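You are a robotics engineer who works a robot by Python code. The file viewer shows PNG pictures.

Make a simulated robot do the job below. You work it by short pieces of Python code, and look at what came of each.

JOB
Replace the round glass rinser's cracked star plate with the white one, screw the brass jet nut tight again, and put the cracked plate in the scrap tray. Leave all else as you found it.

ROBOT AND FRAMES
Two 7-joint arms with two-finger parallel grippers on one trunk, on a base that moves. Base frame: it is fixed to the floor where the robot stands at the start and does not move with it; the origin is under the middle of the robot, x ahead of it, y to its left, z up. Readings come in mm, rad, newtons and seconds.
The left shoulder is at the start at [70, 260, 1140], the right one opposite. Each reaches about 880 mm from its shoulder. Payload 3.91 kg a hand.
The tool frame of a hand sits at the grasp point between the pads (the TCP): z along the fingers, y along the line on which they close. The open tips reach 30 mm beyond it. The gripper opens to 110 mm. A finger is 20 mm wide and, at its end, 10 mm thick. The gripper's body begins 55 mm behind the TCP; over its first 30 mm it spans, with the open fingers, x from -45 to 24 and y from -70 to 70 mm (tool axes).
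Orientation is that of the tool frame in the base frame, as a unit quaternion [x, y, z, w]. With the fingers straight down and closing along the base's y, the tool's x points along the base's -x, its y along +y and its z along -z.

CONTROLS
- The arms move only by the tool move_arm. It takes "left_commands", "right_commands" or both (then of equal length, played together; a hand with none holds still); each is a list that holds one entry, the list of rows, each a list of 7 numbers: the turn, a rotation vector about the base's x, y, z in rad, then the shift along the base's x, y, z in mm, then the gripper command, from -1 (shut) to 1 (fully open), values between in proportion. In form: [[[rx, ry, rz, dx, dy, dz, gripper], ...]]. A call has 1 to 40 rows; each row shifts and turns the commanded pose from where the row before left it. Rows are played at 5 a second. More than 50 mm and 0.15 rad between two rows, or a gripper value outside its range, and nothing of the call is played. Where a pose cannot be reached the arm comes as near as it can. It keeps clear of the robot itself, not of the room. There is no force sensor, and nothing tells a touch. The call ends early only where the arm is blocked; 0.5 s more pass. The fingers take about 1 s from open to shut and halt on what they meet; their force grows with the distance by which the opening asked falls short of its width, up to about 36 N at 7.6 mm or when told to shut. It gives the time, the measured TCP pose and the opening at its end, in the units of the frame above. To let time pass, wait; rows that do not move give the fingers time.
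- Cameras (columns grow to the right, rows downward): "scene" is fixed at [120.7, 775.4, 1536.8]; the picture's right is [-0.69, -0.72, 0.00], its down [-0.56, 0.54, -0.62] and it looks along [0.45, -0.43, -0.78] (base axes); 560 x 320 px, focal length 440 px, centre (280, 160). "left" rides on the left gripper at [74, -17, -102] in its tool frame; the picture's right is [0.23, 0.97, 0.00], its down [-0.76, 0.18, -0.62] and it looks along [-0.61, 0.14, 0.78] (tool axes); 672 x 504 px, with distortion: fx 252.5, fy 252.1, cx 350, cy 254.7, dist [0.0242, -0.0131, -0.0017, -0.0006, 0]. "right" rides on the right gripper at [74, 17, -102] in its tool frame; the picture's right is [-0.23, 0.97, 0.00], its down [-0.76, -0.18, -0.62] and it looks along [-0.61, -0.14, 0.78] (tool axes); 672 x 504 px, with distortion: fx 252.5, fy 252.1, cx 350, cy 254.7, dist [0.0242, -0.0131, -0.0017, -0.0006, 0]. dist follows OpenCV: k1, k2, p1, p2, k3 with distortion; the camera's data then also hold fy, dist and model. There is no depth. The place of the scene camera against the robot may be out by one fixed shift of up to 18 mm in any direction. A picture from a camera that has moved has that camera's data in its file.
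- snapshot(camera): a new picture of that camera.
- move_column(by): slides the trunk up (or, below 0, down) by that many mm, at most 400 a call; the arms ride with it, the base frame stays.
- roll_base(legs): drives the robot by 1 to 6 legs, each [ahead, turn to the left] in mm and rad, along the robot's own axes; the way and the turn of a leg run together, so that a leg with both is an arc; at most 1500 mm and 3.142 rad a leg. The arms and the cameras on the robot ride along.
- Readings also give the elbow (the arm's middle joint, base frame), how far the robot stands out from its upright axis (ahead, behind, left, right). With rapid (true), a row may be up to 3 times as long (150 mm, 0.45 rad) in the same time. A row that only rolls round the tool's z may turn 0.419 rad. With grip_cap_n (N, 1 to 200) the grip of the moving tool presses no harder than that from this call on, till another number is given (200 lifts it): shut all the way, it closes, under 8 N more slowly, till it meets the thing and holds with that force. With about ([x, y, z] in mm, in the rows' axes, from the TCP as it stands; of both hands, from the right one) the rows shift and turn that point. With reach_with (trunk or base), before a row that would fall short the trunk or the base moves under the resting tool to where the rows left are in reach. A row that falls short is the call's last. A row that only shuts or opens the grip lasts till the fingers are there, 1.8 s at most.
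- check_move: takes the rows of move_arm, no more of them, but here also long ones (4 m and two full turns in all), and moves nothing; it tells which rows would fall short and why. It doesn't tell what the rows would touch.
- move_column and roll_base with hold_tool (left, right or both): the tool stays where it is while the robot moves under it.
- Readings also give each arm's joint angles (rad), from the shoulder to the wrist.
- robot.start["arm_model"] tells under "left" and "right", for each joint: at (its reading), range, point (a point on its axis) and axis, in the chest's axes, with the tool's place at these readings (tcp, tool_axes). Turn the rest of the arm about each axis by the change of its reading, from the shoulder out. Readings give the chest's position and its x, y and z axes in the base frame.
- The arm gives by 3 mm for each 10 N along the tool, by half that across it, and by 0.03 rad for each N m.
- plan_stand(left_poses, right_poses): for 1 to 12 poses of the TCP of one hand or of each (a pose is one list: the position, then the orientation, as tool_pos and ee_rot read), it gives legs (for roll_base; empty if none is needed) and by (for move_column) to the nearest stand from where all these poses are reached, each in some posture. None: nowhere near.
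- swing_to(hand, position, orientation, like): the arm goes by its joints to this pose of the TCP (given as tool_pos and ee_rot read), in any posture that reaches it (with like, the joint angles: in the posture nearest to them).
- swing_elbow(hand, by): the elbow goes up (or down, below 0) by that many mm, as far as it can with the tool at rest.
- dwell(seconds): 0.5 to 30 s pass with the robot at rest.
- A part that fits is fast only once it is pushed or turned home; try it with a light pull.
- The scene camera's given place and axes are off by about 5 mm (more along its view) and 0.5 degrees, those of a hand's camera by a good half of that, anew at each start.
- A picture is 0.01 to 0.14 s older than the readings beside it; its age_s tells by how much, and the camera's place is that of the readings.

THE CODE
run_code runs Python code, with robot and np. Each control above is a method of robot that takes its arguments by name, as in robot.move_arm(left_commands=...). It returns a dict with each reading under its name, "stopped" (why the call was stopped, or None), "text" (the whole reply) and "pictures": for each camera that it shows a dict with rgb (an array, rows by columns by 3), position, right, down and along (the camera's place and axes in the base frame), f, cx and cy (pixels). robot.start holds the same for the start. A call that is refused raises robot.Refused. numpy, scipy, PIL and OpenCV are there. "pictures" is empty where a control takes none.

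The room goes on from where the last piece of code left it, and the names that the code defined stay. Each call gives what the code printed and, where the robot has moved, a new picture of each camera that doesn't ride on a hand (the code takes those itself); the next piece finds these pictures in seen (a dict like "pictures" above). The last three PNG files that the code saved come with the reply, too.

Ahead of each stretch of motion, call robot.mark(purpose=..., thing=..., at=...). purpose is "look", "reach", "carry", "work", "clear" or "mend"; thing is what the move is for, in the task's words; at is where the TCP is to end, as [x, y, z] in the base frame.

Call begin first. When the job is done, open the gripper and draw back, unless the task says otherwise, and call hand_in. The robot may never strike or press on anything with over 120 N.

Request:
begin()

```text
The code runs in /workdir/runs/start0.
clock: 0.0
left_tool_pos: [414.0, 478.6, 1098.2]
left_ee_rot: [0.0, 1.0, -0.001, 0.0]
left_gripper_width: 109.9
left_joint angles: [-0.279, 2.307, 0.356, 1.916, -1.279, 0.648, 2.255]
left_elbow: [170.4, 532.1, 1383.6]
right_tool_pos: [311.2, 59.5, 1040.6]
right_ee_rot: [0.0, 1.0, -0.001, 0.001]
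right_gripper_width: 109.9
right_joint angles: [2.222, -0.147, -1.578, 2.025, -1.159, 0.52, -2.433]
right_elbow: [363.8, -171.4, 1365.0]
trunk travel left (down, up): [-650.0, 290.0]
robot x, y, heading: [-2.1, -2.9, -0.0]
stands out: [467.0, 284.0, 617.0, 324.0]
chest position: [-0.6, 0.1, 1139.7]
chest axes: [[1.0, 0.0, -0.0001], [0.0, 1.0, -0.0002], [0.0001, 0.0002, 1.0]]
at 0 s; pictures: scene
```

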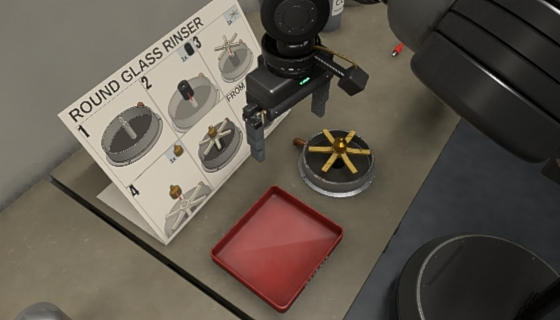

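```python
from PIL import Image
import pickle
print(robot.start.keys())
def save(p,name,scale=1):
    im=Image.fromarray(p['rgb'])
    if scale!=1: im=im.resize((int(im.width*scale),int(im.height*scale)),Image.LANCZOS)
    im.save(name)
def snap(c):
    r=robot.snapshot(camera=c)
    return r['pictures'][c]
S0=snap('scene');L0=snap('left');R0=snap('right')
save(S0,'s.png',3);save(L0,'l.png',2);save(R0,'r.png',2)
for p in (S0,L0,R0): print({k:v for k,v in p.items() if k!='rgb'})
print(robot.start['arm_model'])
```

```text
dict_keys(['stopped', 'text', 'clock', 'left_tool_pos', 'left_ee_rot', 'left_gripper_width', 'left_joint angles', 'left_elbow', 'right_tool_pos', 'right_ee_rot', 'right_gripper_width', 'right_joint angles', 'right_elbow', 'trunk travel left (down, up)', 'robot x, y, heading', 'stands out', 'chest position', 'chest axes', 'pictures', 'arm_model'])
{'position': array([ 120.7,  775.4, 1536.8]), 'right': array([-0.6939, -0.7201,  0.    ]), 'down': array([-0.5646,  0.5441, -0.6207]), 'along': array([ 0.4469, -0.4307, -0.7841]), 'f': 439.6, 'cx': 280.0, 'cy': 160.0, 'age_s': 0.03}
{'position': array([ 340.5,  462.8, 1199.8]), 'right': array([-0.2276,  0.9738, -0.002 ]), 'down': array([0.7609, 0.1792, 0.6236]), 'along': array([ 0.6077,  0.1403, -0.7817]), 'f': 252.5, 'cx': 350.0, 'cy': 254.7, 'fy': 252.1, 'dist': array([ 0.0242, -0.0131, -0.0017, -0.0006,  0.    ]), 'model': 'radial', 'age_s': 0.044}
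{'position': array([ 238.4,   77.2, 1143.6]), 'right': array([ 0.2274,  0.9738, -0.0013]), 'down': array([ 0.7613, -0.177 ,  0.6237]), 'along': array([ 0.6072, -0.1428, -0.7816]), 'f': 252.5, 'cx': 350.0, 'cy': 254.7, 'fy': 252.1, 'dist': array([ 0.0242, -0.0131, -0.0017, -0.0006,  0.    ]), 'model': 'radial', 'age_s': 0.036}
{'left': {'at': [-0.27995, 2.3068, 0.35605, 1.91655, -1.27968, 0.64769, 2.25514], 'range': [[-1.15192, 2.96706], [-0.40143, 2.56563], [-2.56563, 2.56563], [0.03491, 2.51327], [-1.46608, 1.46608], [-2.00713, 2.00713], [-3.00197, 3.00197]], 'point': [[69.8, 187.5, 0.1], [69.8, 259.9, 0.1], [90.9, 344.0, 73.4], [170.2, 533.0, 244.0], [383.5, 442.8, 209.7], [413.0, 479.1, 147.8], [413.1, 479.1, 92.8]], 'axis': [[0.0, -1.0, -0.0002], [0.9611, 0.0001, -0.2762], [-0.1854, -0.741, -0.6454], [0.1431, 0.6294, -0.7638], [-0.5039, -0.6179, -0.6036], [-0.7749, 0.632, 0.0], [-0.0002, -0.0002, 1.0]], 'slides': [False, False, False, False, False, False, False], 'tcp': [413.1, 479.1, -42.2], 'tool_axes': [[-1.0, -0.0001, -0.0002], [-0.0001, 1.0, 0.0002], [0.0002, 0.0002, -1.0]]}, 'right': {'at': [2.22146, -0.14626, -1.5776, 2.02441, -1.15942, 0.52081, -2.43299], 'range': [[-1.15192, 2.96706], [-0.40143, 2.56563], [-2.56563, 2.56563], [0.03491, 2.51327], [-1.46608, 1.46608], [-2.00713, 2.00713], [-3.00197, 3.00197]], 'point': [[69.8, -188.1, 0.0], [69.8, -260.4, 0.0], [159.2, -243.9, 68.1], [364.2, -174.7, 223.9], [281.3, 34.4, 158.9], [310.6, 59.5, 91.7], [310.6, 59.5, 36.7]], 'axis': [[0.0, -1.0, -0.0002], [0.6058, 0.0002, -0.7956], [0.7871, 0.1455, 0.5993], [-0.6066, 0.0066, 0.795], [0.6586, 0.5644, 0.4978], [-0.6508, 0.7593, 0.0001], [0.0001, 0.0002, -1.0]], 'slides': [False, False, False, False, False, False, False], 'tcp': [310.6, 59.6, -98.3], 'tool_axes': [[-1.0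, 0.0001, -0.0001], [0.0001, 1.0, 0.0002], [0.0001, 0.0002, -1.0]]}}
at 0 s; pictures: s.png, l.png, r.png
```

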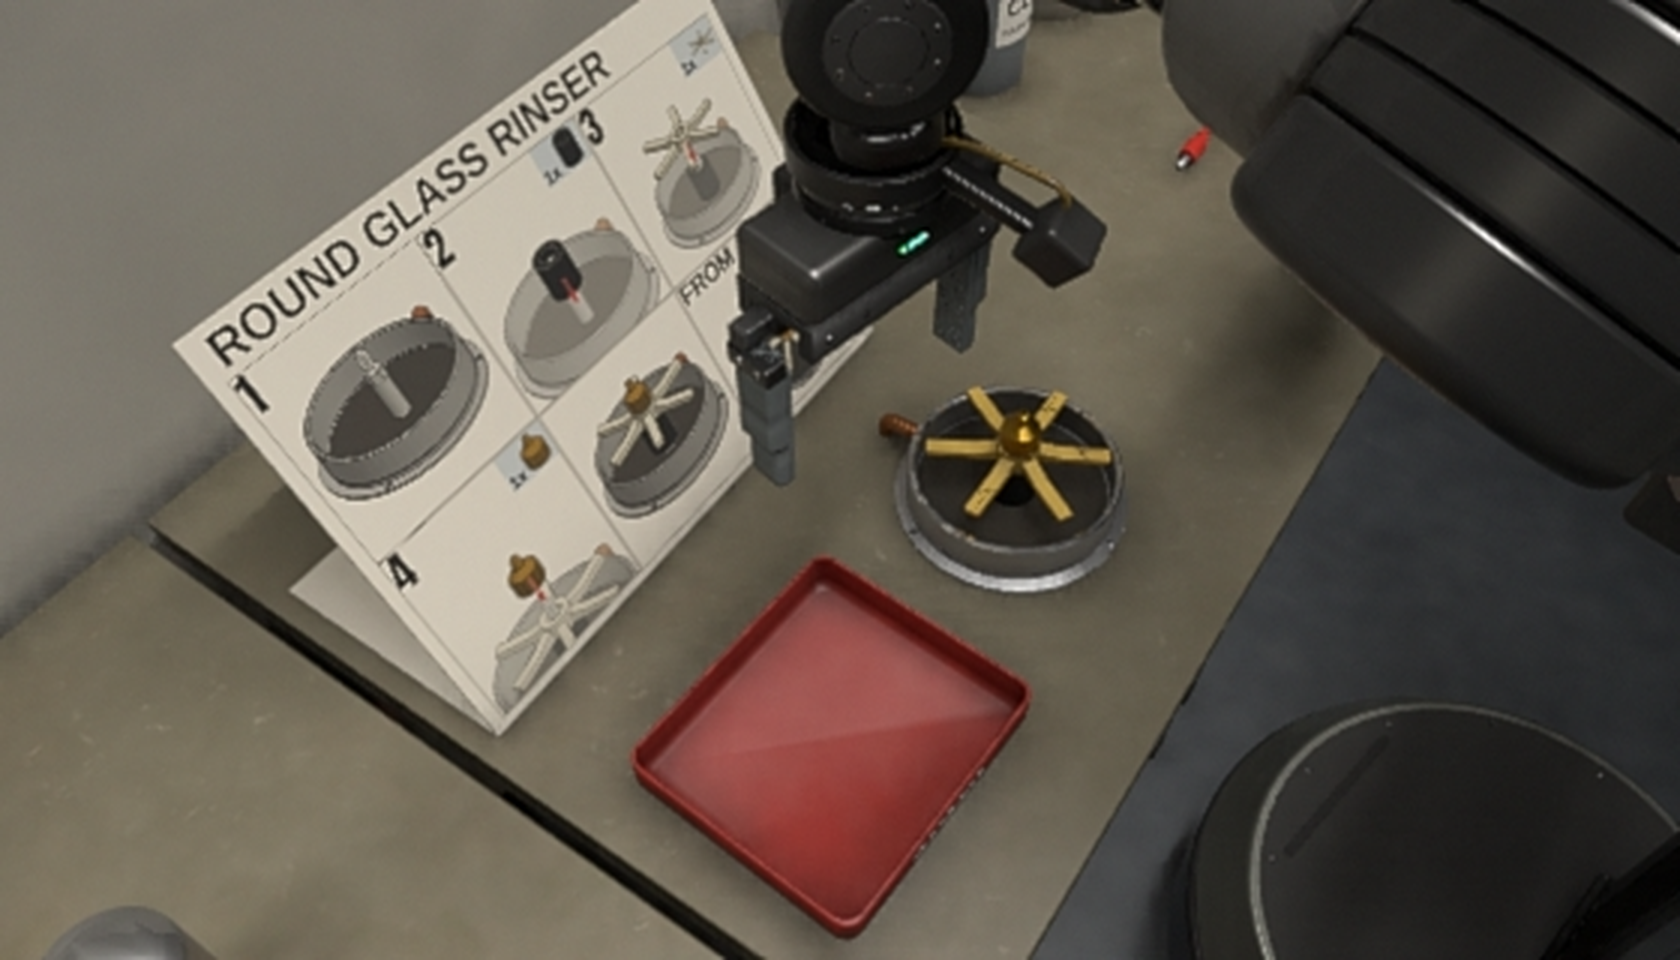

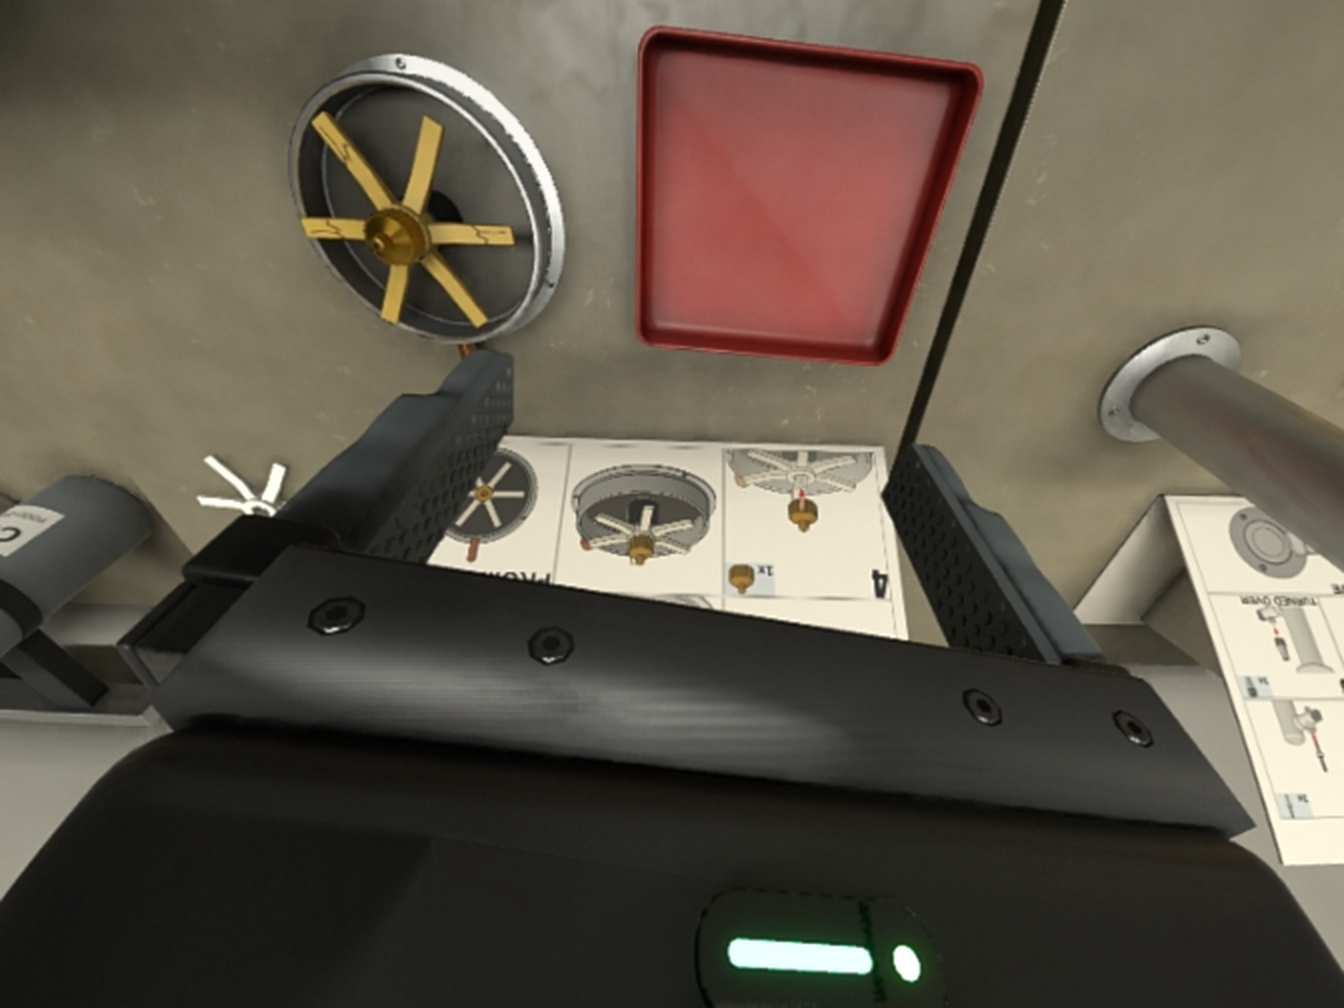

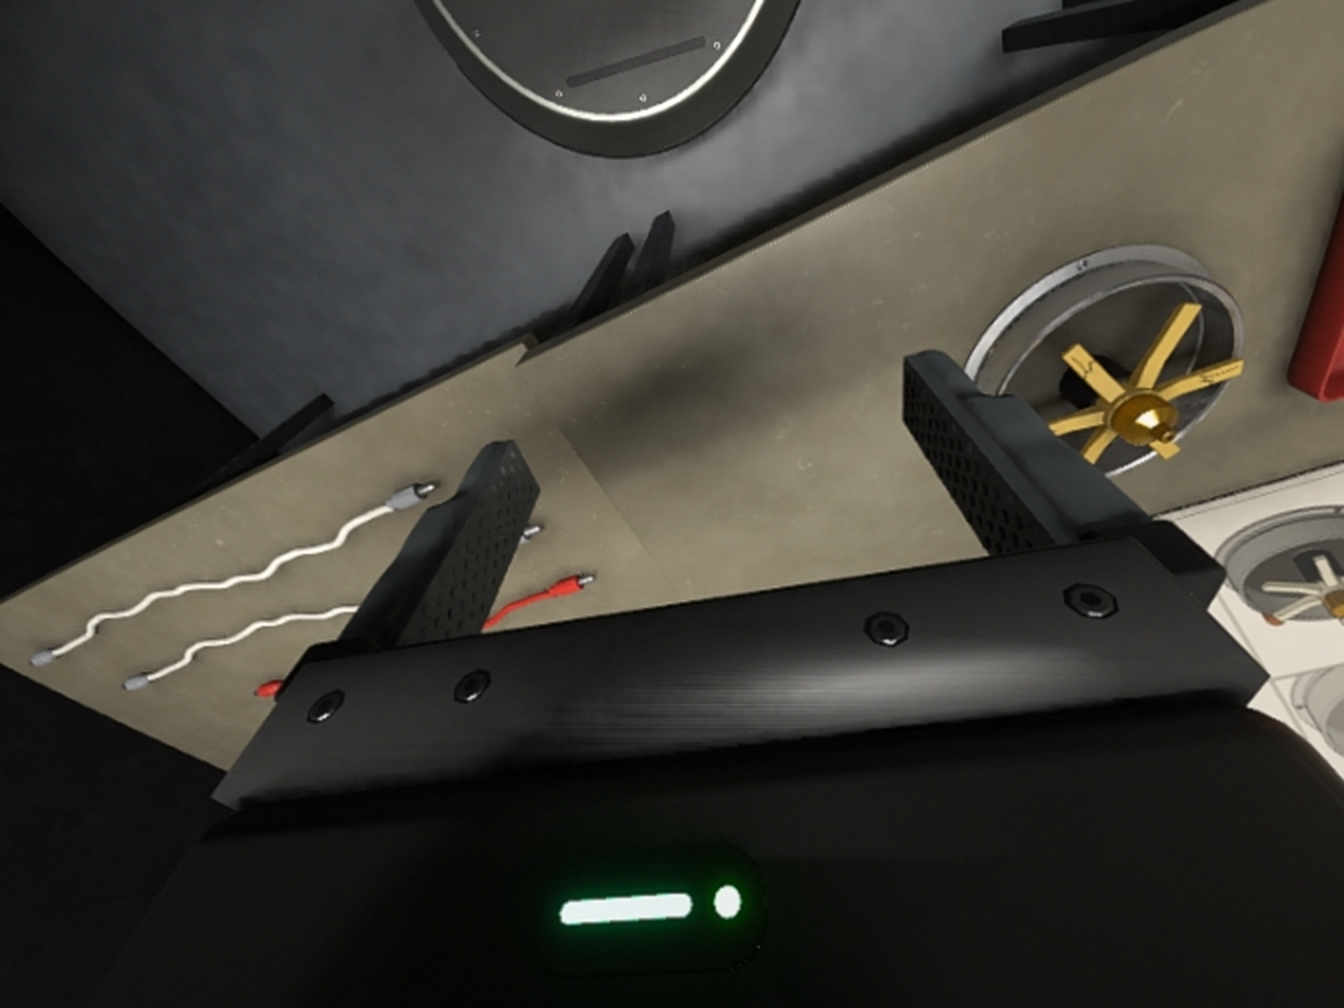

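```python
import cv2
from scipy.spatial.transform import Rotation as Rot
def K(p): return np.array([[p['f'],0,p['cx']],[0,p.get('fy',p['f']),p['cy']],[0,0,1]])
def Rc(p): return np.array([p['right'],p['down'],p['along']],float)
def ray(p,u,v):
    d=np.array(p.get('dist',np.zeros(5)),float)
    xy=cv2.undistortPoints(np.array([[[u,v]]],float),K(p),d)[0,0]
    r=Rc(p).T@np.array([xy[0],xy[1],1]); return np.array(p['position'],float),r/np.linalg.norm(r)
def proj(p,X):
    X=np.atleast_2d(np.array(X,float)); c=(X-p['position'])@Rc(p).T
    d=np.array(p.get('dist',np.zeros(5)),float)
    return cv2.projectPoints(c,np.zeros(3),np.zeros(3),K(p),d)[0][:,0]
def onz(p,u,v,z):
    o,r=ray(p,u,v); return o+r*(z-o[2])/r[2]
def tri(*obs):
    A=np.zeros((3,3));b=np.zeros(3);rs=[]
    for p,u,v in obs:
        o,r=ray(p,u,v);M=np.eye(3)-np.outer(r,r);A+=M;b+=M@o;rs.append((o,M))
    X=np.linalg.solve(A,b);return X.round(1),[round(float(np.linalg.norm(M@(X-o))),1) for o,M in rs]
from PIL import ImageDraw
def crop(p,box,s,name,pts=None,grid=10):
    x0,y0,x1,y1=box
    im=Image.fromarray(p['rgb']).crop(box).resize(((x1-x0)*s,(y1-y0)*s),Image.BICUBIC)
    d=ImageDraw.Draw(im)
    if grid:
        for x in range((x0//grid+1)*grid,x1,grid):
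            X=(x-x0+.5)*s; d.line([X,0,X,8],fill='cyan'); d.text((X+2,8),str(x),fill='cyan')
        for y in range((y0//grid+1)*grid,y1,grid):
            Y=(y-y0+.5)*s; d.line([0,Y,8,Y],fill='cyan'); d.text((10,Y-4),str(y),fill='cyan')
    if pts is not None:
        for u,v in pts:
            X=(u-x0+.5)*s;Y=(v-y0+.5)*s;d.ellipse([X-1.5,Y-1.5,X+1.5,Y+1.5],fill='magenta')
    im.save(name)
crop(L0,(135,20,295,190),7,'a.png');crop(R0,(475,110,635,255),7,'b.png');crop(S0,(280,110,390,205),10,'c.png')
```

```text
at 0 s; pictures: a.png, b.png, c.png
```

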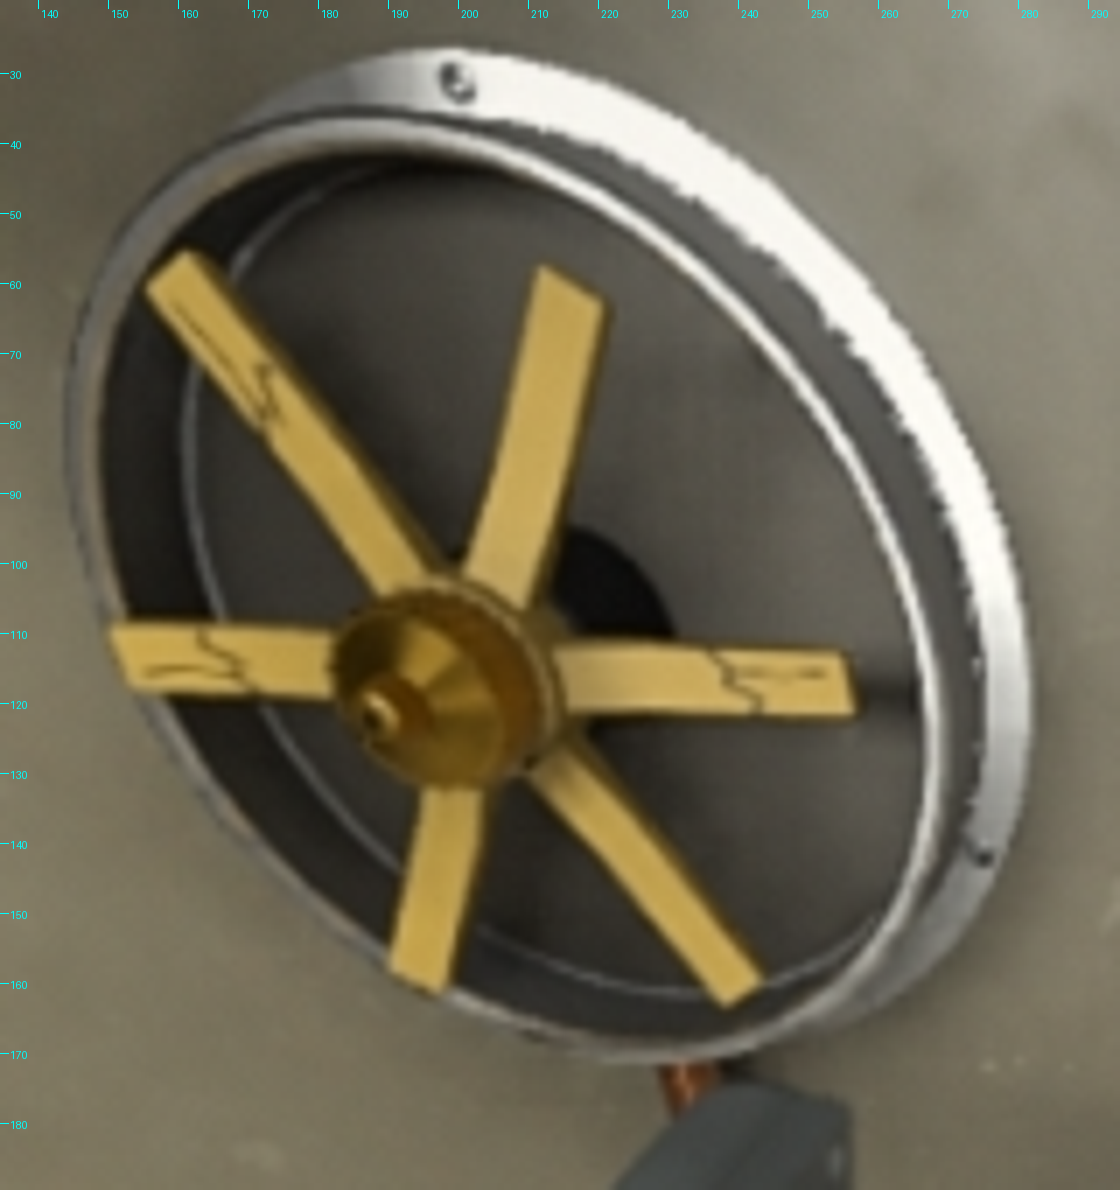

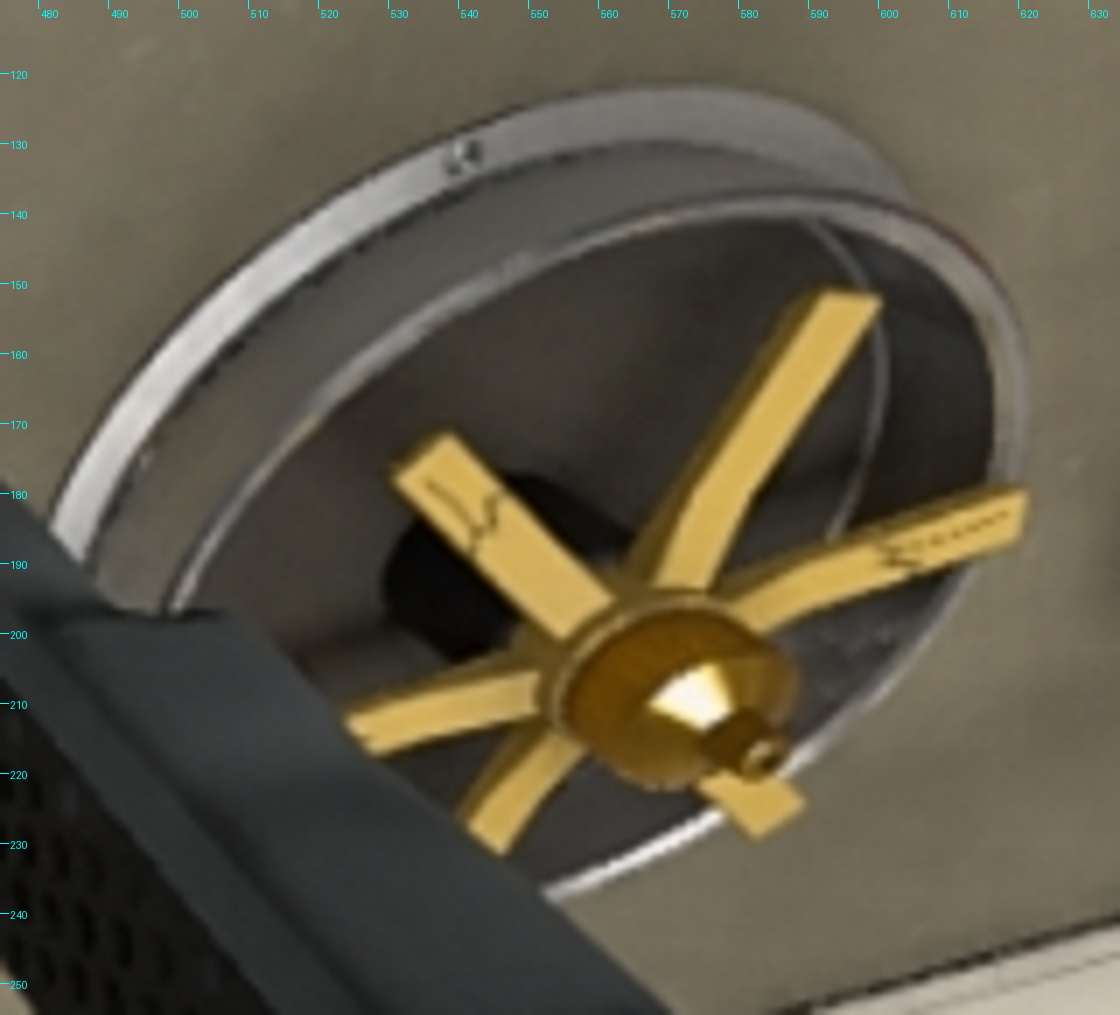

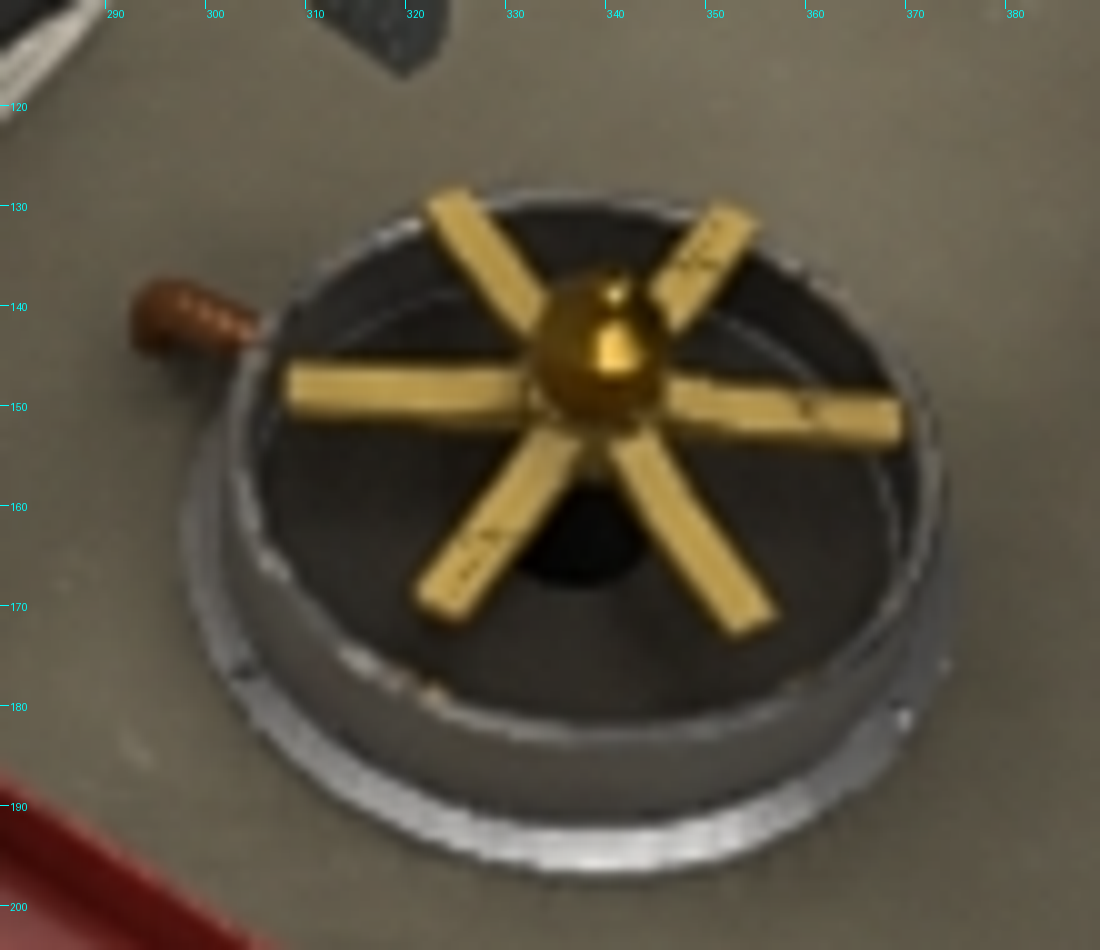

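```python
print('tip',tri((L0,188,121.3),(R0,583.5,217.2)),tri((L0,188,121.3),(R0,583.5,217.2),(S0,341,138)))
Lp=dict(A=(158.3,57.8),B=(216.2,60),C=(255.7,117),D=(240.6,161.4),E=(193.7,159.6),F=(151.5,113.5))
Rp=dict(A=(534.5,174.4),B=(596.4,151.6),C=(621,182.8),D=(586,226.6))
Sp=dict(C=(323.5,170.3),B=(355,172),A=(369.7,151.5),F=(353.5,130.5),E=(324.3,129),D=(308,148))
for k in Lp:
    print(k, tri((L0,*Lp[k]),(R0,*Rp[k])) if k in Rp else None, tri((L0,*Lp[k]),(S0,*Sp[k])))
print('screw',tri((L0,199.8,31.2),(R0,540.6,131.8)),tri((L0,199.8,31.2),(S0,370,181)),tri((L0,275,142),(S0,303.5,176.3)))
crop(L0,(60,205,180,300),9,'a.png');crop(L0,(210,210,460,310),5,'b.png');crop(S0,(50,0,290,250),5,'c.png',grid=0)
```

```text
tip (array([441.5, 302.3, 889.6]), [1.4, 1.4]) (array([441.8, 301.2, 892.1]), [3.4, 0.8, 3.5])
A (array([395.5, 261.5, 851.8]), [1.6, 1.6]) (array([388.2, 280.1, 884.8]), [1.3, 1.3])
B (array([383.3, 322.4, 852.1]), [1.8, 1.8]) (array([378. , 333.6, 879.2]), [0.5, 0.5])
C (array([429.6, 363.8, 852.3]), [1.8, 1.8]) (array([421.5, 371.9, 878.3]), [0.2, 0.2])
D (array([488.8, 343.8, 851.9]), [1.3, 1.3]) (array([477.2, 354.3, 879.9]), [1.5, 1.5])
E None (array([480.3, 306.6, 896.4]), [0.9, 0.9])
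F None (array([437.6, 271.7, 899.6]), [0.7, 0.7])
screw (array([365.3, 287.2, 804.6]), [1.8, 1.8]) (array([361.1, 300. , 834.5]), [1.2, 1.2]) (array([457.3, 385.5, 836.4]), [0.9, 0.9])
at 0 s; pictures: a.png, b.png, c.png
```

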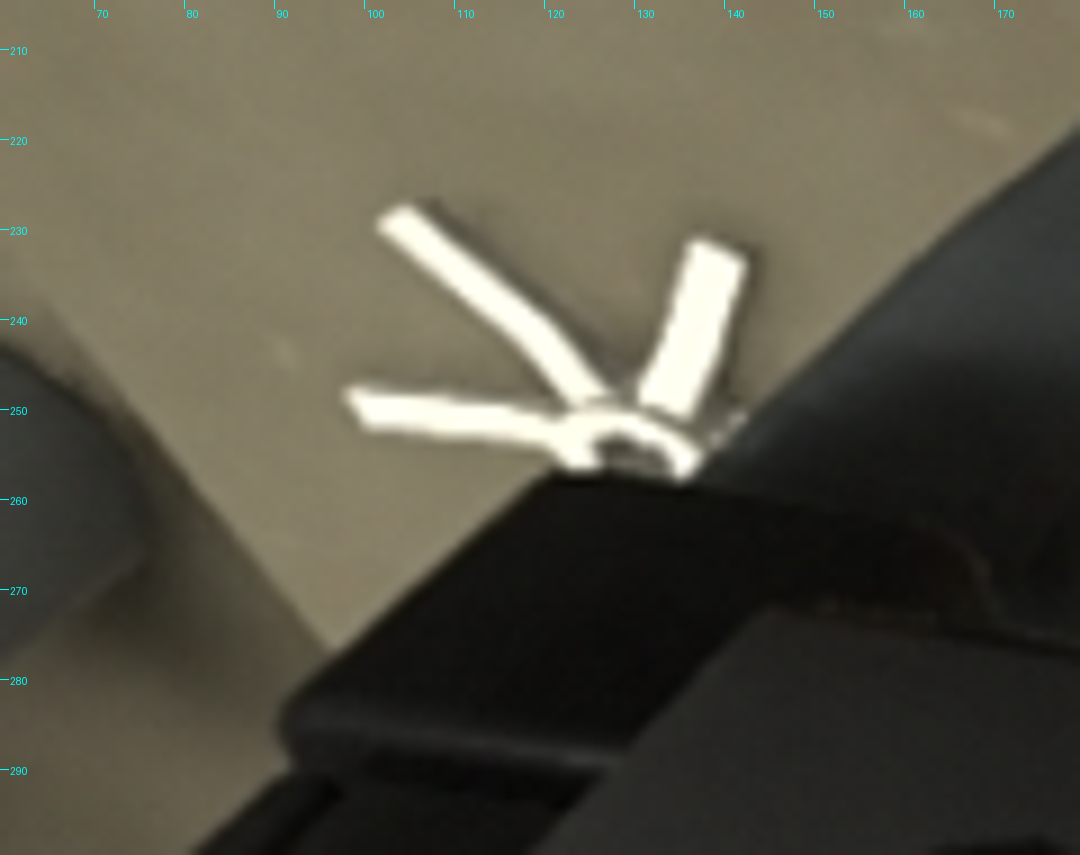

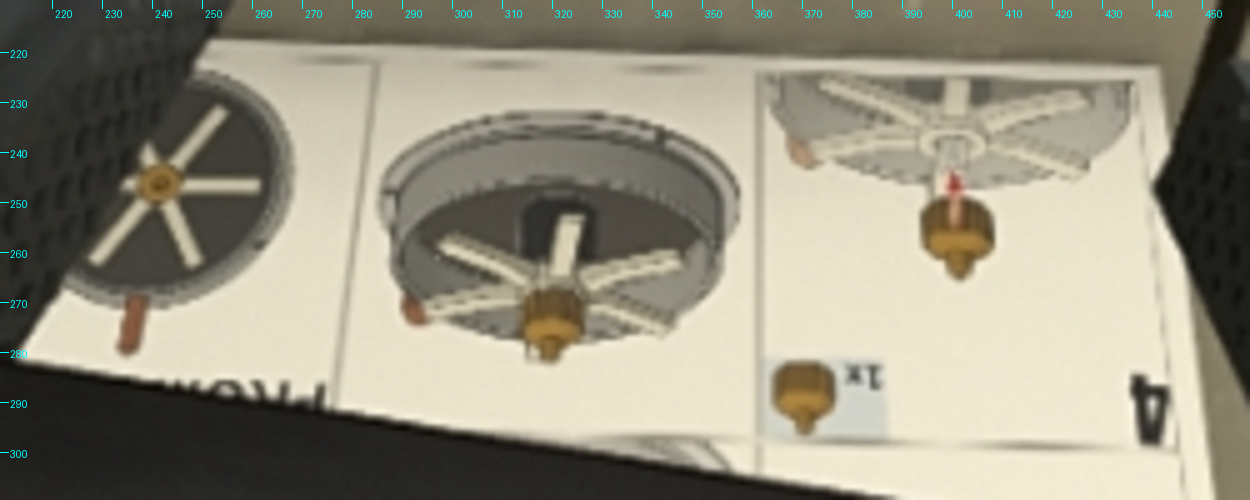

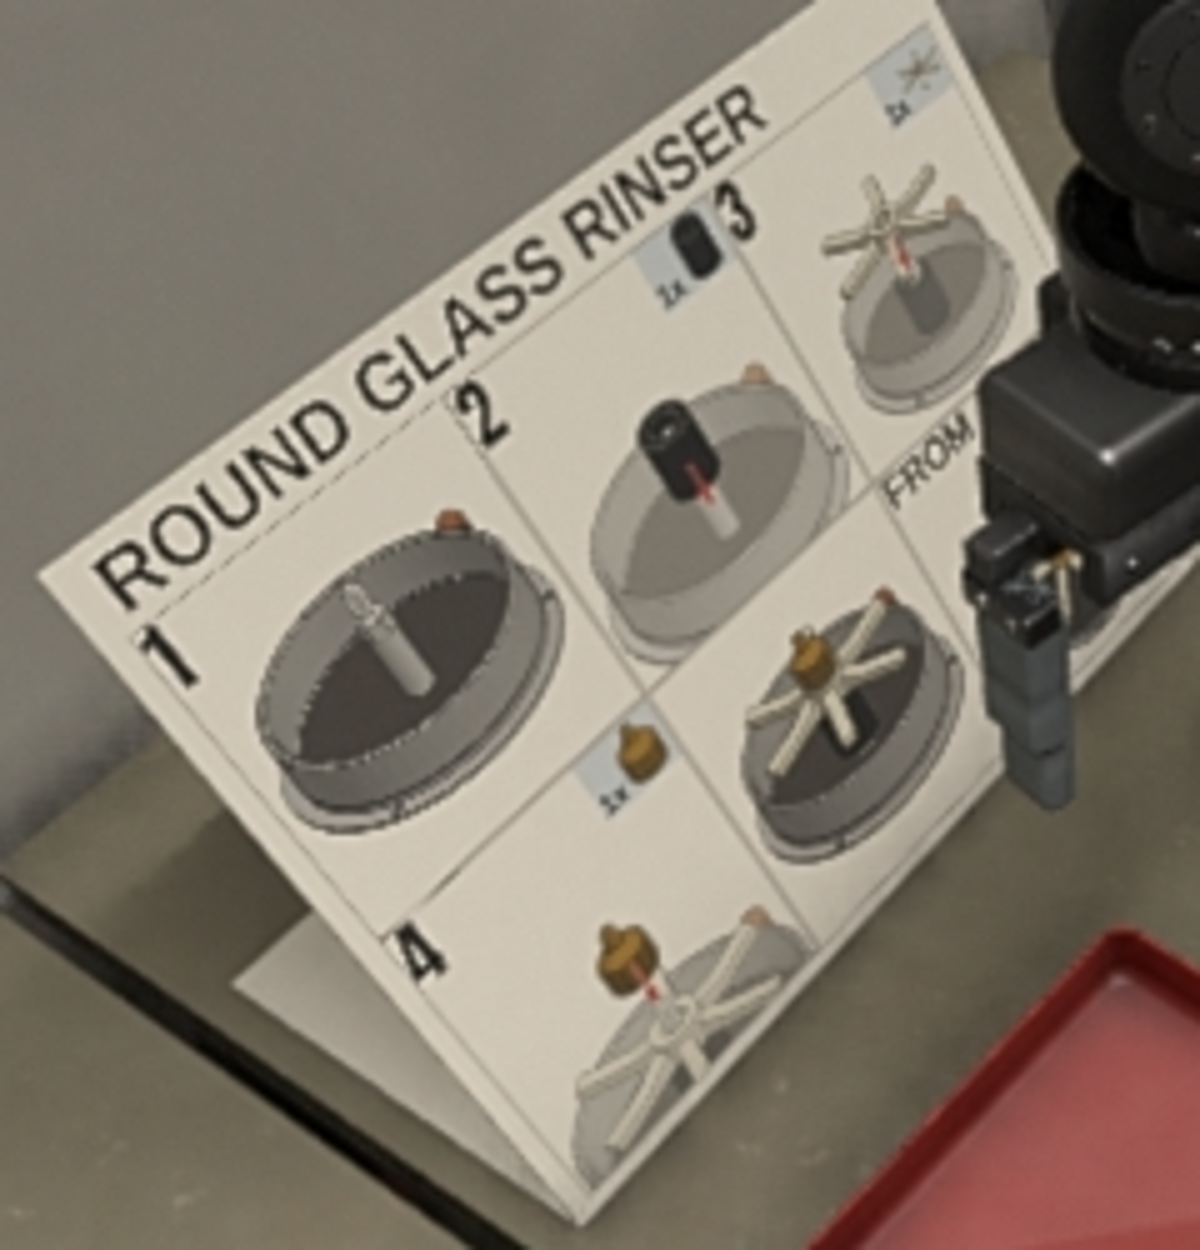

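```python
zt=801
print('white hub',[onz(L0,129,255,z).round(1) for z in (810,815,820)])
for n,(u,v) in dict(t1=(103,228.5),t2=(139.5,232.3),t3=(99,250)).items(): print(n,onz(L0,u,v,808).round(1))
print('card bottom',onz(L0,442,223,zt).round(),onz(L0,255,218,zt).round())
print('card S', onz(S0,166,244.5,zt).round(), onz(S0,290,110,zt).round())
for u,v in [(323,15),(491,34),(445,182),(320,172)]: print('tray',onz(L0,u,v,zt+25).round())
print('tray corner',tri((L0,320,170),(R0,664,198)))
print('bottle',onz(L0,60,243,zt).round(),onz(L0,77,260,zt).round(), onz(S0,328,32,zt).round())
print('post',onz(L0,585,192,zt).round())
print('scene tip',proj(S0,[441.5,302.3,889.6]))
# nut overlay
def circ(c,r,z,n=40): 
    a=np.linspace(0,2*np.pi,n,endpoint=False);return np.c_[c[0]+r*np.cos(a),c[1]+r*np.sin(a),np.full(n,z)]
cL=onz(L0,188,121.3,889.6);cR=onz(R0,583.5,217.2,889.6);print(cL,cR)
def ov(p,c): return np.vstack([proj(p,circ(c,r,z)) for r,z in [(15,860),(15,873),(4,889.6)]])
crop(L0,(165,85,235,145),15,'a.png',ov(L0,cL),5);crop(R0,(535,175,605,235),15,'b.png',ov(R0,cR),5)
```

```text
white hub [array([744.3, 111.7, 810. ]), array([739.1, 116.2, 815. ]), array([733.9, 120.7, 820. ])]
t1 [689.4  82.6 808. ]
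t2 [683.  144.7 808. ]
t3 [746.2  57.1 808. ]
card bottom [540. 681. 801.] [607. 348. 801.]
card S [543. 662. 801.] [632. 251. 801.]
tray [318. 427. 826.]
tray [291. 611. 826.]
tray [459. 639. 826.]
tray [487. 450. 826.]
tray corner (array([481.8, 449.9, 832.2]), [0.1, 0.1])
bottle [752. -18. 801.] [793.  -4. 801.] [774. -39. 801.]
post [431. 886. 801.]
scene tip [[340.73758613 141.0598633 ]]
[440.14489868 302.98604269 889.6       ] [443.19696268 302.4035302  889.6       ]
at 0 s; pictures: a.png, b.png
```

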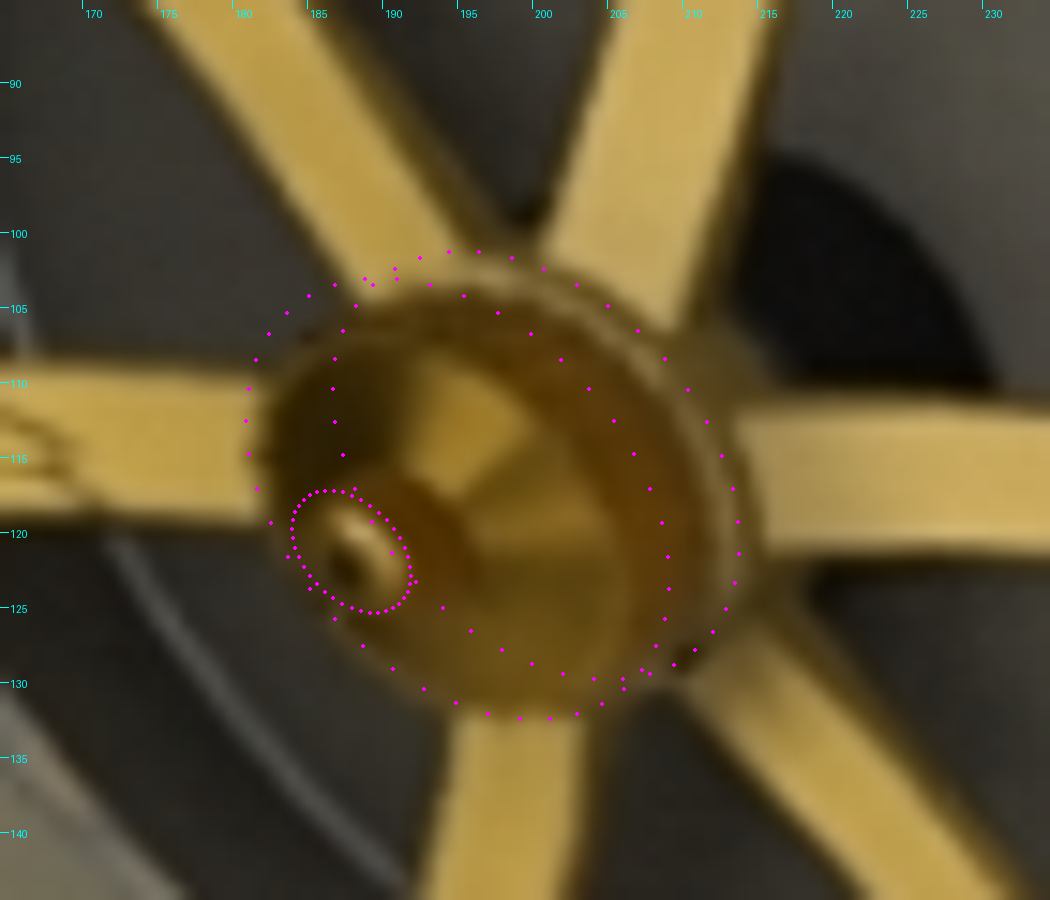

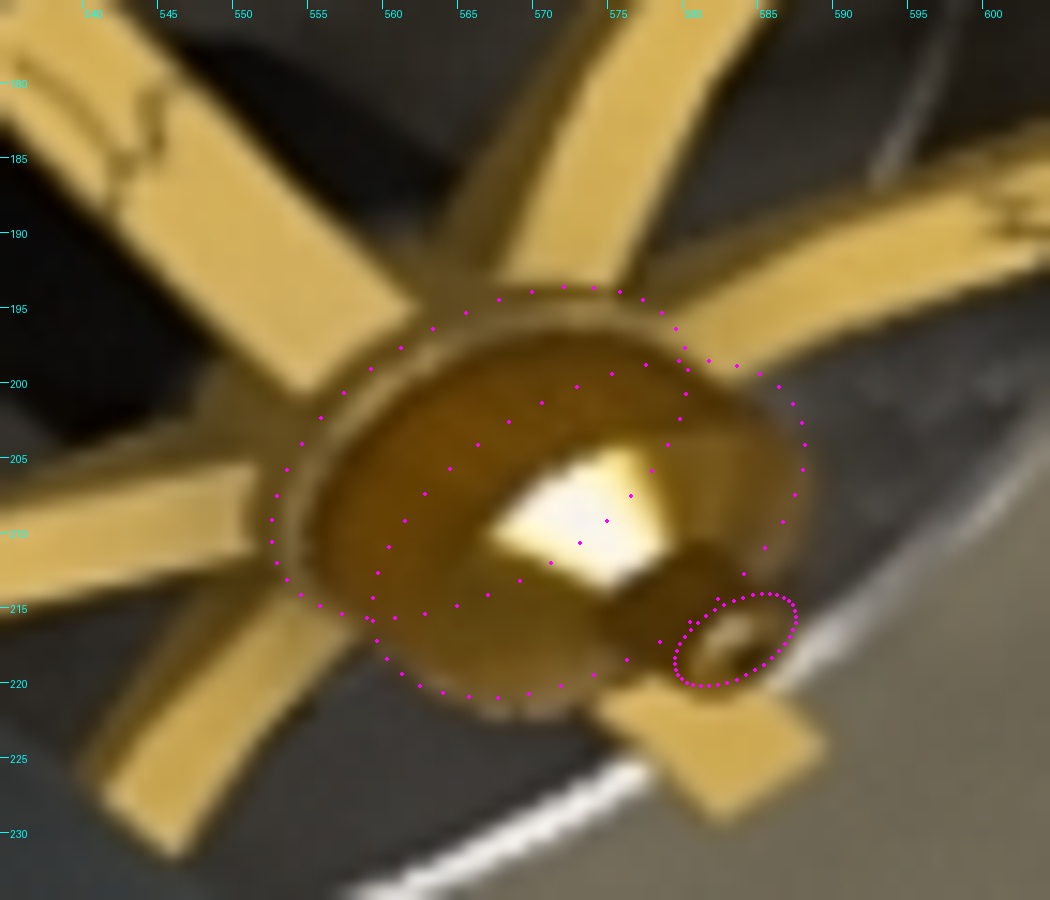

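```python
Q0=Rot.from_quat([0,1,0,0])
def qz(a): return (Rot.from_rotvec([0,0,a])*Q0).as_quat().tolist()
st=robot.start
r=robot.check_move(right_commands=[[[0,0,0,441.5-311.2,302.3-59.5,960-1040.6,0],[0,0,0,0,0,-70,0]]]);print(r['text'])
r=robot.check_move(left_commands=[[[0,0,0,738-414,117-478.6,0,0],[0,0,0,0,0,835-1098,0]]]);print(r['text'])
r=robot.plan_stand(left_poses=[[738,117,833]+qz(0),[738,117,950]+qz(0),[441,302,880]+qz(0),[390,530,850]+qz(0)],right_poses=[[441,302,890]+qz(0),[441,302,950]+qz(0)]);print(r['text'])
for u,v in [(265,180),(400,117),(500,68),(635,2)]: print('edge',onz(R0,u,v,zt).round())
for u,v in [(310,78),(250,50),(370,50),(395,10),(213,5)]: print('base',onz(R0,u,v,200).round(),onz(R0,u,v,100).round())
for u,v in [(313,117),(333,107),(503,20),(163,200)]: print('feet',onz(R0,u,v,30).round())
```

```text
right hand would fall short: row 1, 2 (row 1: the arm would meet the robot's body; short by 196.0 mm and 0.0 rad; no clear posture reaches the last pose from here; with reach_with the robot looks for a place from which the rows are in reach)
left hand would fall short: row 1, 2 (row 1: joint 2, 5 at its end (1 is at the shoulder); short by 291.0 mm and 0.0 rad; another posture of the arm reaches the last pose; with reach_with the robot looks for a place from which the rows are in reach)
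legs: None
by: None
edge [347. -71. 801.]
edge [312. 121. 801.]
edge [290. 232. 801.]
edge [262. 356. 801.]
base [273. -57. 200.] [277. -71. 100.]
base [ 172. -204.  200.] [ 165. -234.  100.]
base [250. 133. 200.] [251. 139. 100.]
base [184. 213. 200.] [178. 227. 100.]
base [  64. -256.  200.] [  46. -291.  100.]
feet [ 400. -110.   30.]
feet [385. -25.  30.]
feet [275. 573.  30.]
feet [ 577. -919.   30.]
at 0 s; pictures: scene
```

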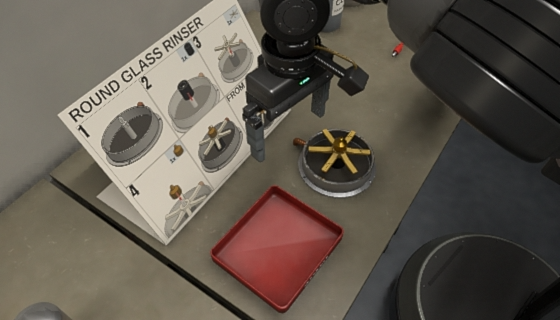

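```python
from scipy.optimize import least_squares
AM=robot.start['arm_model']
def fk(h,q,chest=(0,0,1139.7),yaw=0,full=False):
    m=AM[h];R=np.eye(3);t=np.zeros(3);pts=[]
    for i in range(7):
        p=np.array(m['point'][i]);a=np.array(m['axis'][i]);a=a/np.linalg.norm(a)
        pts.append(R@p+t)
        Ri=Rot.from_rotvec(a*(q[i]-m['at'][i])).as_matrix()
        t=t+R@(p-Ri@p);R=R@Ri
    P=R@np.array(m['tcp'])+t;T=R@np.array(m['tool_axes']).T
    Rz=Rot.from_rotvec([0,0,yaw]).as_matrix();c=np.array(chest)
    if full: return Rz@P+c,Rz@T,np.array(pts)@Rz.T+c
    return Rz@P+c,Rz@T
def ik_down(h,P,chest=(0,0,1139.7),yaw=0,n=25,seed=0):
    rng=np.random.default_rng(seed);rg=np.array(AM[h]['range'])[:6];mid=rg.mean(1);hw=(rg[:,1]-rg[:,0])/2
    sols=[]
    for k in range(n):
        q0=mid+hw*rng.uniform(-.8,.8,6)
        def f(q):
            p,T=fk(h,list(q)+[0],chest,yaw)
            return np.r_[(p-P)/10,(T[:,2]-[0,0,-1])*30,0.3*((q-mid)/hw)**3]
        s=least_squares(f,q0,bounds=(rg[:,0],rg[:,1]),max_nfev=40)
        if np.linalg.norm(s.fun[:6])<0.1:
            if not any(np.abs(s.x-o).max()<0.2 for o in sols): sols.append(s.x)
    return sols
import time
t0=time.time()
for h,P in [('right',[441,302,890]),('left',[441,302,890]),('left',[738,117,833]),('left',[390,530,850])]:
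    for zc in (1140,1300):
        for q in ik_down(h,np.array(P),(0,0,zc),n=8):
            p,T,pts=fk(h,list(q)+[0],(0,0,zc),full=True)
            print(h,P,zc,q.round(2),'elbow',pts[3].round(),'yaw at j7=0',round(np.arctan2(-T[1,0],-T[0,0]),2))
print(time.time()-t0)
for kw in [dict(right_poses=[[441,302,890]+qz(0)]),dict(left_poses=[[738,117,833]+qz(0),[441,302,880]+qz(0),[390,530,850]+qz(0)]),dict(left_poses=[[441,302,880]+qz(0),[390,530,850]+qz(0)],right_poses=[[441,302,890]+qz(0)])]:
    print(robot.plan_stand(**kw)['text'])
```

```text
left [441, 302, 890] 1140 [ 2.17 -0.36  2.49  2.17  0.73  0.14] elbow [ 382.  145. 1324.] yaw at j7=0 -3.11
left [441, 302, 890] 1140 [ 1.99  0.75 -2.15  2.16 -1.17  0.1 ] elbow [ 346.  499. 1244.] yaw at j7=0 -2.91
left [441, 302, 890] 1300 [ 1.73 -0.35  2.47  1.96  0.73 -0.14] elbow [ 431.  148. 1333.] yaw at j7=0 3.04
left [441, 302, 890] 1300 [ 1.49  0.75 -2.02  1.93 -1.11 -0.23] elbow [ 365.  496. 1262.] yaw at j7=0 -2.72
left [390, 530, 850] 1140 [1.9  0.13 2.06 1.96 0.96 0.11] elbow [ 427.  335. 1245.] yaw at j7=0 -2.68
left [390, 530, 850] 1140 [ 1.91  1.34 -2.08  1.92 -1.37  0.01] elbow [ 180.  623. 1163.] yaw at j7=0 -2.13
left [390, 530, 850] 1300 [ 0.17  0.2   0.6   1.74  0.16 -2.  ] elbow [156. 352. 942.] yaw at j7=0 0.78
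left [390, 530, 850] 1300 [ 1.45  0.13  2.14  1.67  1.03 -0.17] elbow [ 437.  336. 1239.] yaw at j7=0 -2.92
left [390, 530, 850] 1300 [ 1.12  1.25 -1.66  1.67 -1.06 -0.19] elbow [ 203.  609. 1232.] yaw at j7=0 -1.95
1.5765833854675293
legs: [[0.0, 1.107], [167.7, 0.0], [0.0, -1.107]]
by: 0.0
legs: [[0.0, -0.785], [106.1, 0.0], [0.0, 0.524]]
by: 0.0
legs: [[0.0, -1.571], [-75.0, 0.0], [0.0, 1.833]]
by: 0.0
at 0 s; pictures: scene
```

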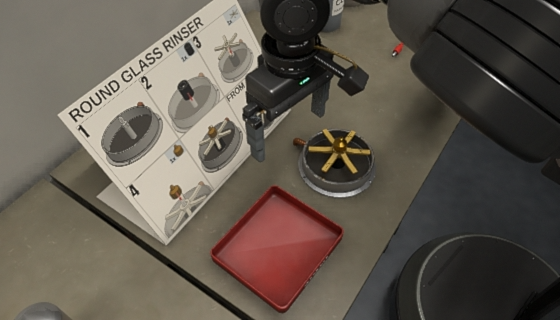

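```python
rgL=np.array(AM['left']['range'])
def ik_best(P,chest,yaw,q0,h='left'):
    rg=np.array(AM[h]['range'])[:6];mid=rg.mean(1);hw=(rg[:,1]-rg[:,0])/2
    def f(q):
        p,T=fk(h,list(q)+[0],chest,yaw)
        return np.r_[(p-P),(T[:,2]-[0,0,-1])*300,0.5*((q-mid)/hw)**5]
    s=least_squares(f,np.clip(q0,rg[:,0]+.01,rg[:,1]-.01),bounds=(rg[:,0],rg[:,1]),max_nfev=200)
    q=s.x;return q,np.linalg.norm(s.fun[:6]),np.minimum(q-rg[:,0],rg[:,1]-q).min()
for yaw in (-0.15,-0.25,-0.35):
  for zc in (1140,1200):
    print('yaw',yaw,'zc',zc)
    for P in ([441,302,890],[441,302,980],[395,520,850],[738,117,832],[738,117,930]):
        q,e,m=ik_best(np.array(P),(0,0,zc),yaw,np.array([1.7,.6,-2,1.8,-1,0]))
        p,T,pts=fk('left',list(q)+[0],(0,0,zc),yaw,full=True)
        print('  ',P,q.round(2),round(e,1),'margin',round(m,2),'elbow',pts[3].round(),'y0',round(np.arctan2(-T[1,0],-T[0,0]),2))
```

```text
yaw -0.15 zc 1140
   [441, 302, 890] [ 2.05  0.98 -2.19  2.3  -1.24  0.05] 0.0 margin 0.21 elbow [ 364.  511. 1231.] y0 -2.97
   [441, 302, 980] [ 2.37  0.95 -2.25  2.32 -1.28  0.32] 0.0 margin 0.19 elbow [ 332.  509. 1298.] y0 -2.98
   [395, 520, 850] [-0.26  1.97 -0.33  2.05 -0.87  0.08] 0.0 margin 0.46 elbow [ 223.  586. 1264.] y0 -2.22
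   [738, 117, 832] [ 1.6  -0.04 -2.57  0.43 -1.02  0.88] 1.1 margin 0.0 elbow [ 477.  158. 1124.] y0 -2.44
   [738, 117, 930] [ 1.78 -0.03 -2.57  0.52 -1.15  0.96] 2.2 margin 0.0 elbow [ 474.  162. 1192.] y0 -2.38
yaw -0.15 zc 1200
   [441, 302, 890] [ 1.82  0.99 -2.13  2.24 -1.21 -0.1 ] 0.0 margin 0.26 elbow [ 378.  510. 1242.] y0 -2.92
   [441, 302, 980] [ 2.16  0.97 -2.22  2.32 -1.25  0.14] 0.0 margin 0.2 elbow [ 355.  511. 1314.] y0 -2.98
   [395, 520, 850] [ 1.03  1.57 -1.36  1.94 -1.27 -0.12] 0.0 margin 0.2 elbow [ 195.  616. 1189.] y0 -2.08
   [738, 117, 832] [ 1.49 -0.04 -2.57  0.38 -0.93  0.83] 6.8 margin 0.0 elbow [ 472.  158. 1142.] y0 -2.49
   [738, 117, 930] [ 1.67 -0.04 -2.57  0.47 -1.07  0.91] 0.1 margin 0.0 elbow [ 477.  160. 1211.] y0 -2.42
yaw -0.25 zc 1140
   [441, 302, 890] [ 2.13  1.14 -2.25  2.39 -1.3   0.04] 0.0 margin 0.13 elbow [ 372.  518. 1219.] y0 -2.99
   [441, 302, 980] [ 2.5   1.09 -2.34  2.4  -1.35  0.32] 0.0 margin 0.11 elbow [ 342.  517. 1282.] y0 -3.01
   [395, 520, 850] [ 0.12  1.98 -0.77  2.08 -0.83  0.07] 0.0 margin 0.43 elbow [ 227.  578. 1271.] y0 -2.17
   [738, 117, 832] [ 1.64  0.21 -2.21  0.67 -1.2   0.52] 0.0 margin 0.26 elbow [ 509.  195. 1146.] y0 -2.36
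   [738, 117, 930] [ 1.84  0.21 -2.33  0.78 -1.24  0.68] 0.0 margin 0.23 elbow [ 501.  198. 1220.] y0 -2.4
yaw -0.25 zc 1200
   [441, 302, 890] [ 1.85  1.15 -2.16  2.32 -1.25 -0.13] 0.0 margin 0.19 elbow [ 385.  515. 1233.] y0 -2.93
   [441, 302, 980] [ 2.26  1.13 -2.29  2.4  -1.32  0.13] 0.0 margin 0.11 elbow [ 363.  518. 1301.] y0 -3.01
   [395, 520, 850] [ 0.06  1.83 -0.79  2.01 -0.81 -0.04] 0.0 margin 0.5 elbow [ 240.  590. 1278.] y0 -2.13
   [738, 117, 832] [ 1.5   0.15 -2.22  0.49 -1.15  0.53] 0.0 margin 0.31 elbow [ 504.  173. 1154.] y0 -2.3
   [738, 117, 930] [ 1.72  0.22 -2.25  0.74 -1.22  0.57] 0.0 margin 0.25 elbow [ 508.  200. 1237.] y0 -2.39
yaw -0.35 zc 1140
   [441, 302, 890] [ 2.26  1.32 -2.33  2.46 -1.39  0.03] 0.0 margin 0.05 elbow [ 376.  524. 1198.] y0 -3.01
   [441, 302, 980] [ 2.7   1.25 -2.46  2.49 -1.47  0.35] 0.0 margin 0.0 elbow [ 351.  524. 1255.] y0 -3.03
   [395, 520, 850] [ 0.47  2.03 -1.16  2.1  -0.82  0.06] 0.0 margin 0.42 elbow [ 226.  569. 1273.] y0 -2.12
   [738, 117, 832] [ 1.68  0.44 -2.14  0.95 -1.19  0.38] 0.0 margin 0.28 elbow [ 534.  230. 1162.] y0 -2.47
   [738, 117, 930] [ 1.9   0.43 -2.27  1.02 -1.24  0.54] 0.0 margin 0.23 elbow [ 522.  230. 1235.] y0 -2.5
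yaw -0.35 zc 1200
   [441, 302, 890] [ 1.89  1.33 -2.17  2.39 -1.31 -0.16] 0.0 margin 0.12 elbow [ 387.  520. 1220.] y0 -2.94
   [441, 302, 980] [ 2.42  1.3  -2.39  2.48 -1.42  0.14] 0.0 margin 0.03 elbow [ 368.  525. 1276.] y0 -3.03
   [395, 520, 850] [ 0.37  1.92 -1.23  2.03 -0.69 -0.03] 0.0 margin 0.48 elbow [ 255.  573. 1297.] y0 -2.09
   [738, 117, 832] [ 1.54  0.42 -2.07  0.82 -1.16  0.31] 0.0 margin 0.3 elbow [ 533.  218. 1174.] y0 -2.4
   [738, 117, 930] [ 1.77  0.44 -2.19  0.99 -1.21  0.44] 0.0 margin 0.26 elbow [ 531.  232. 1252.] y0 -2.49
at 0 s; pictures: none, as the robot has not moved
```

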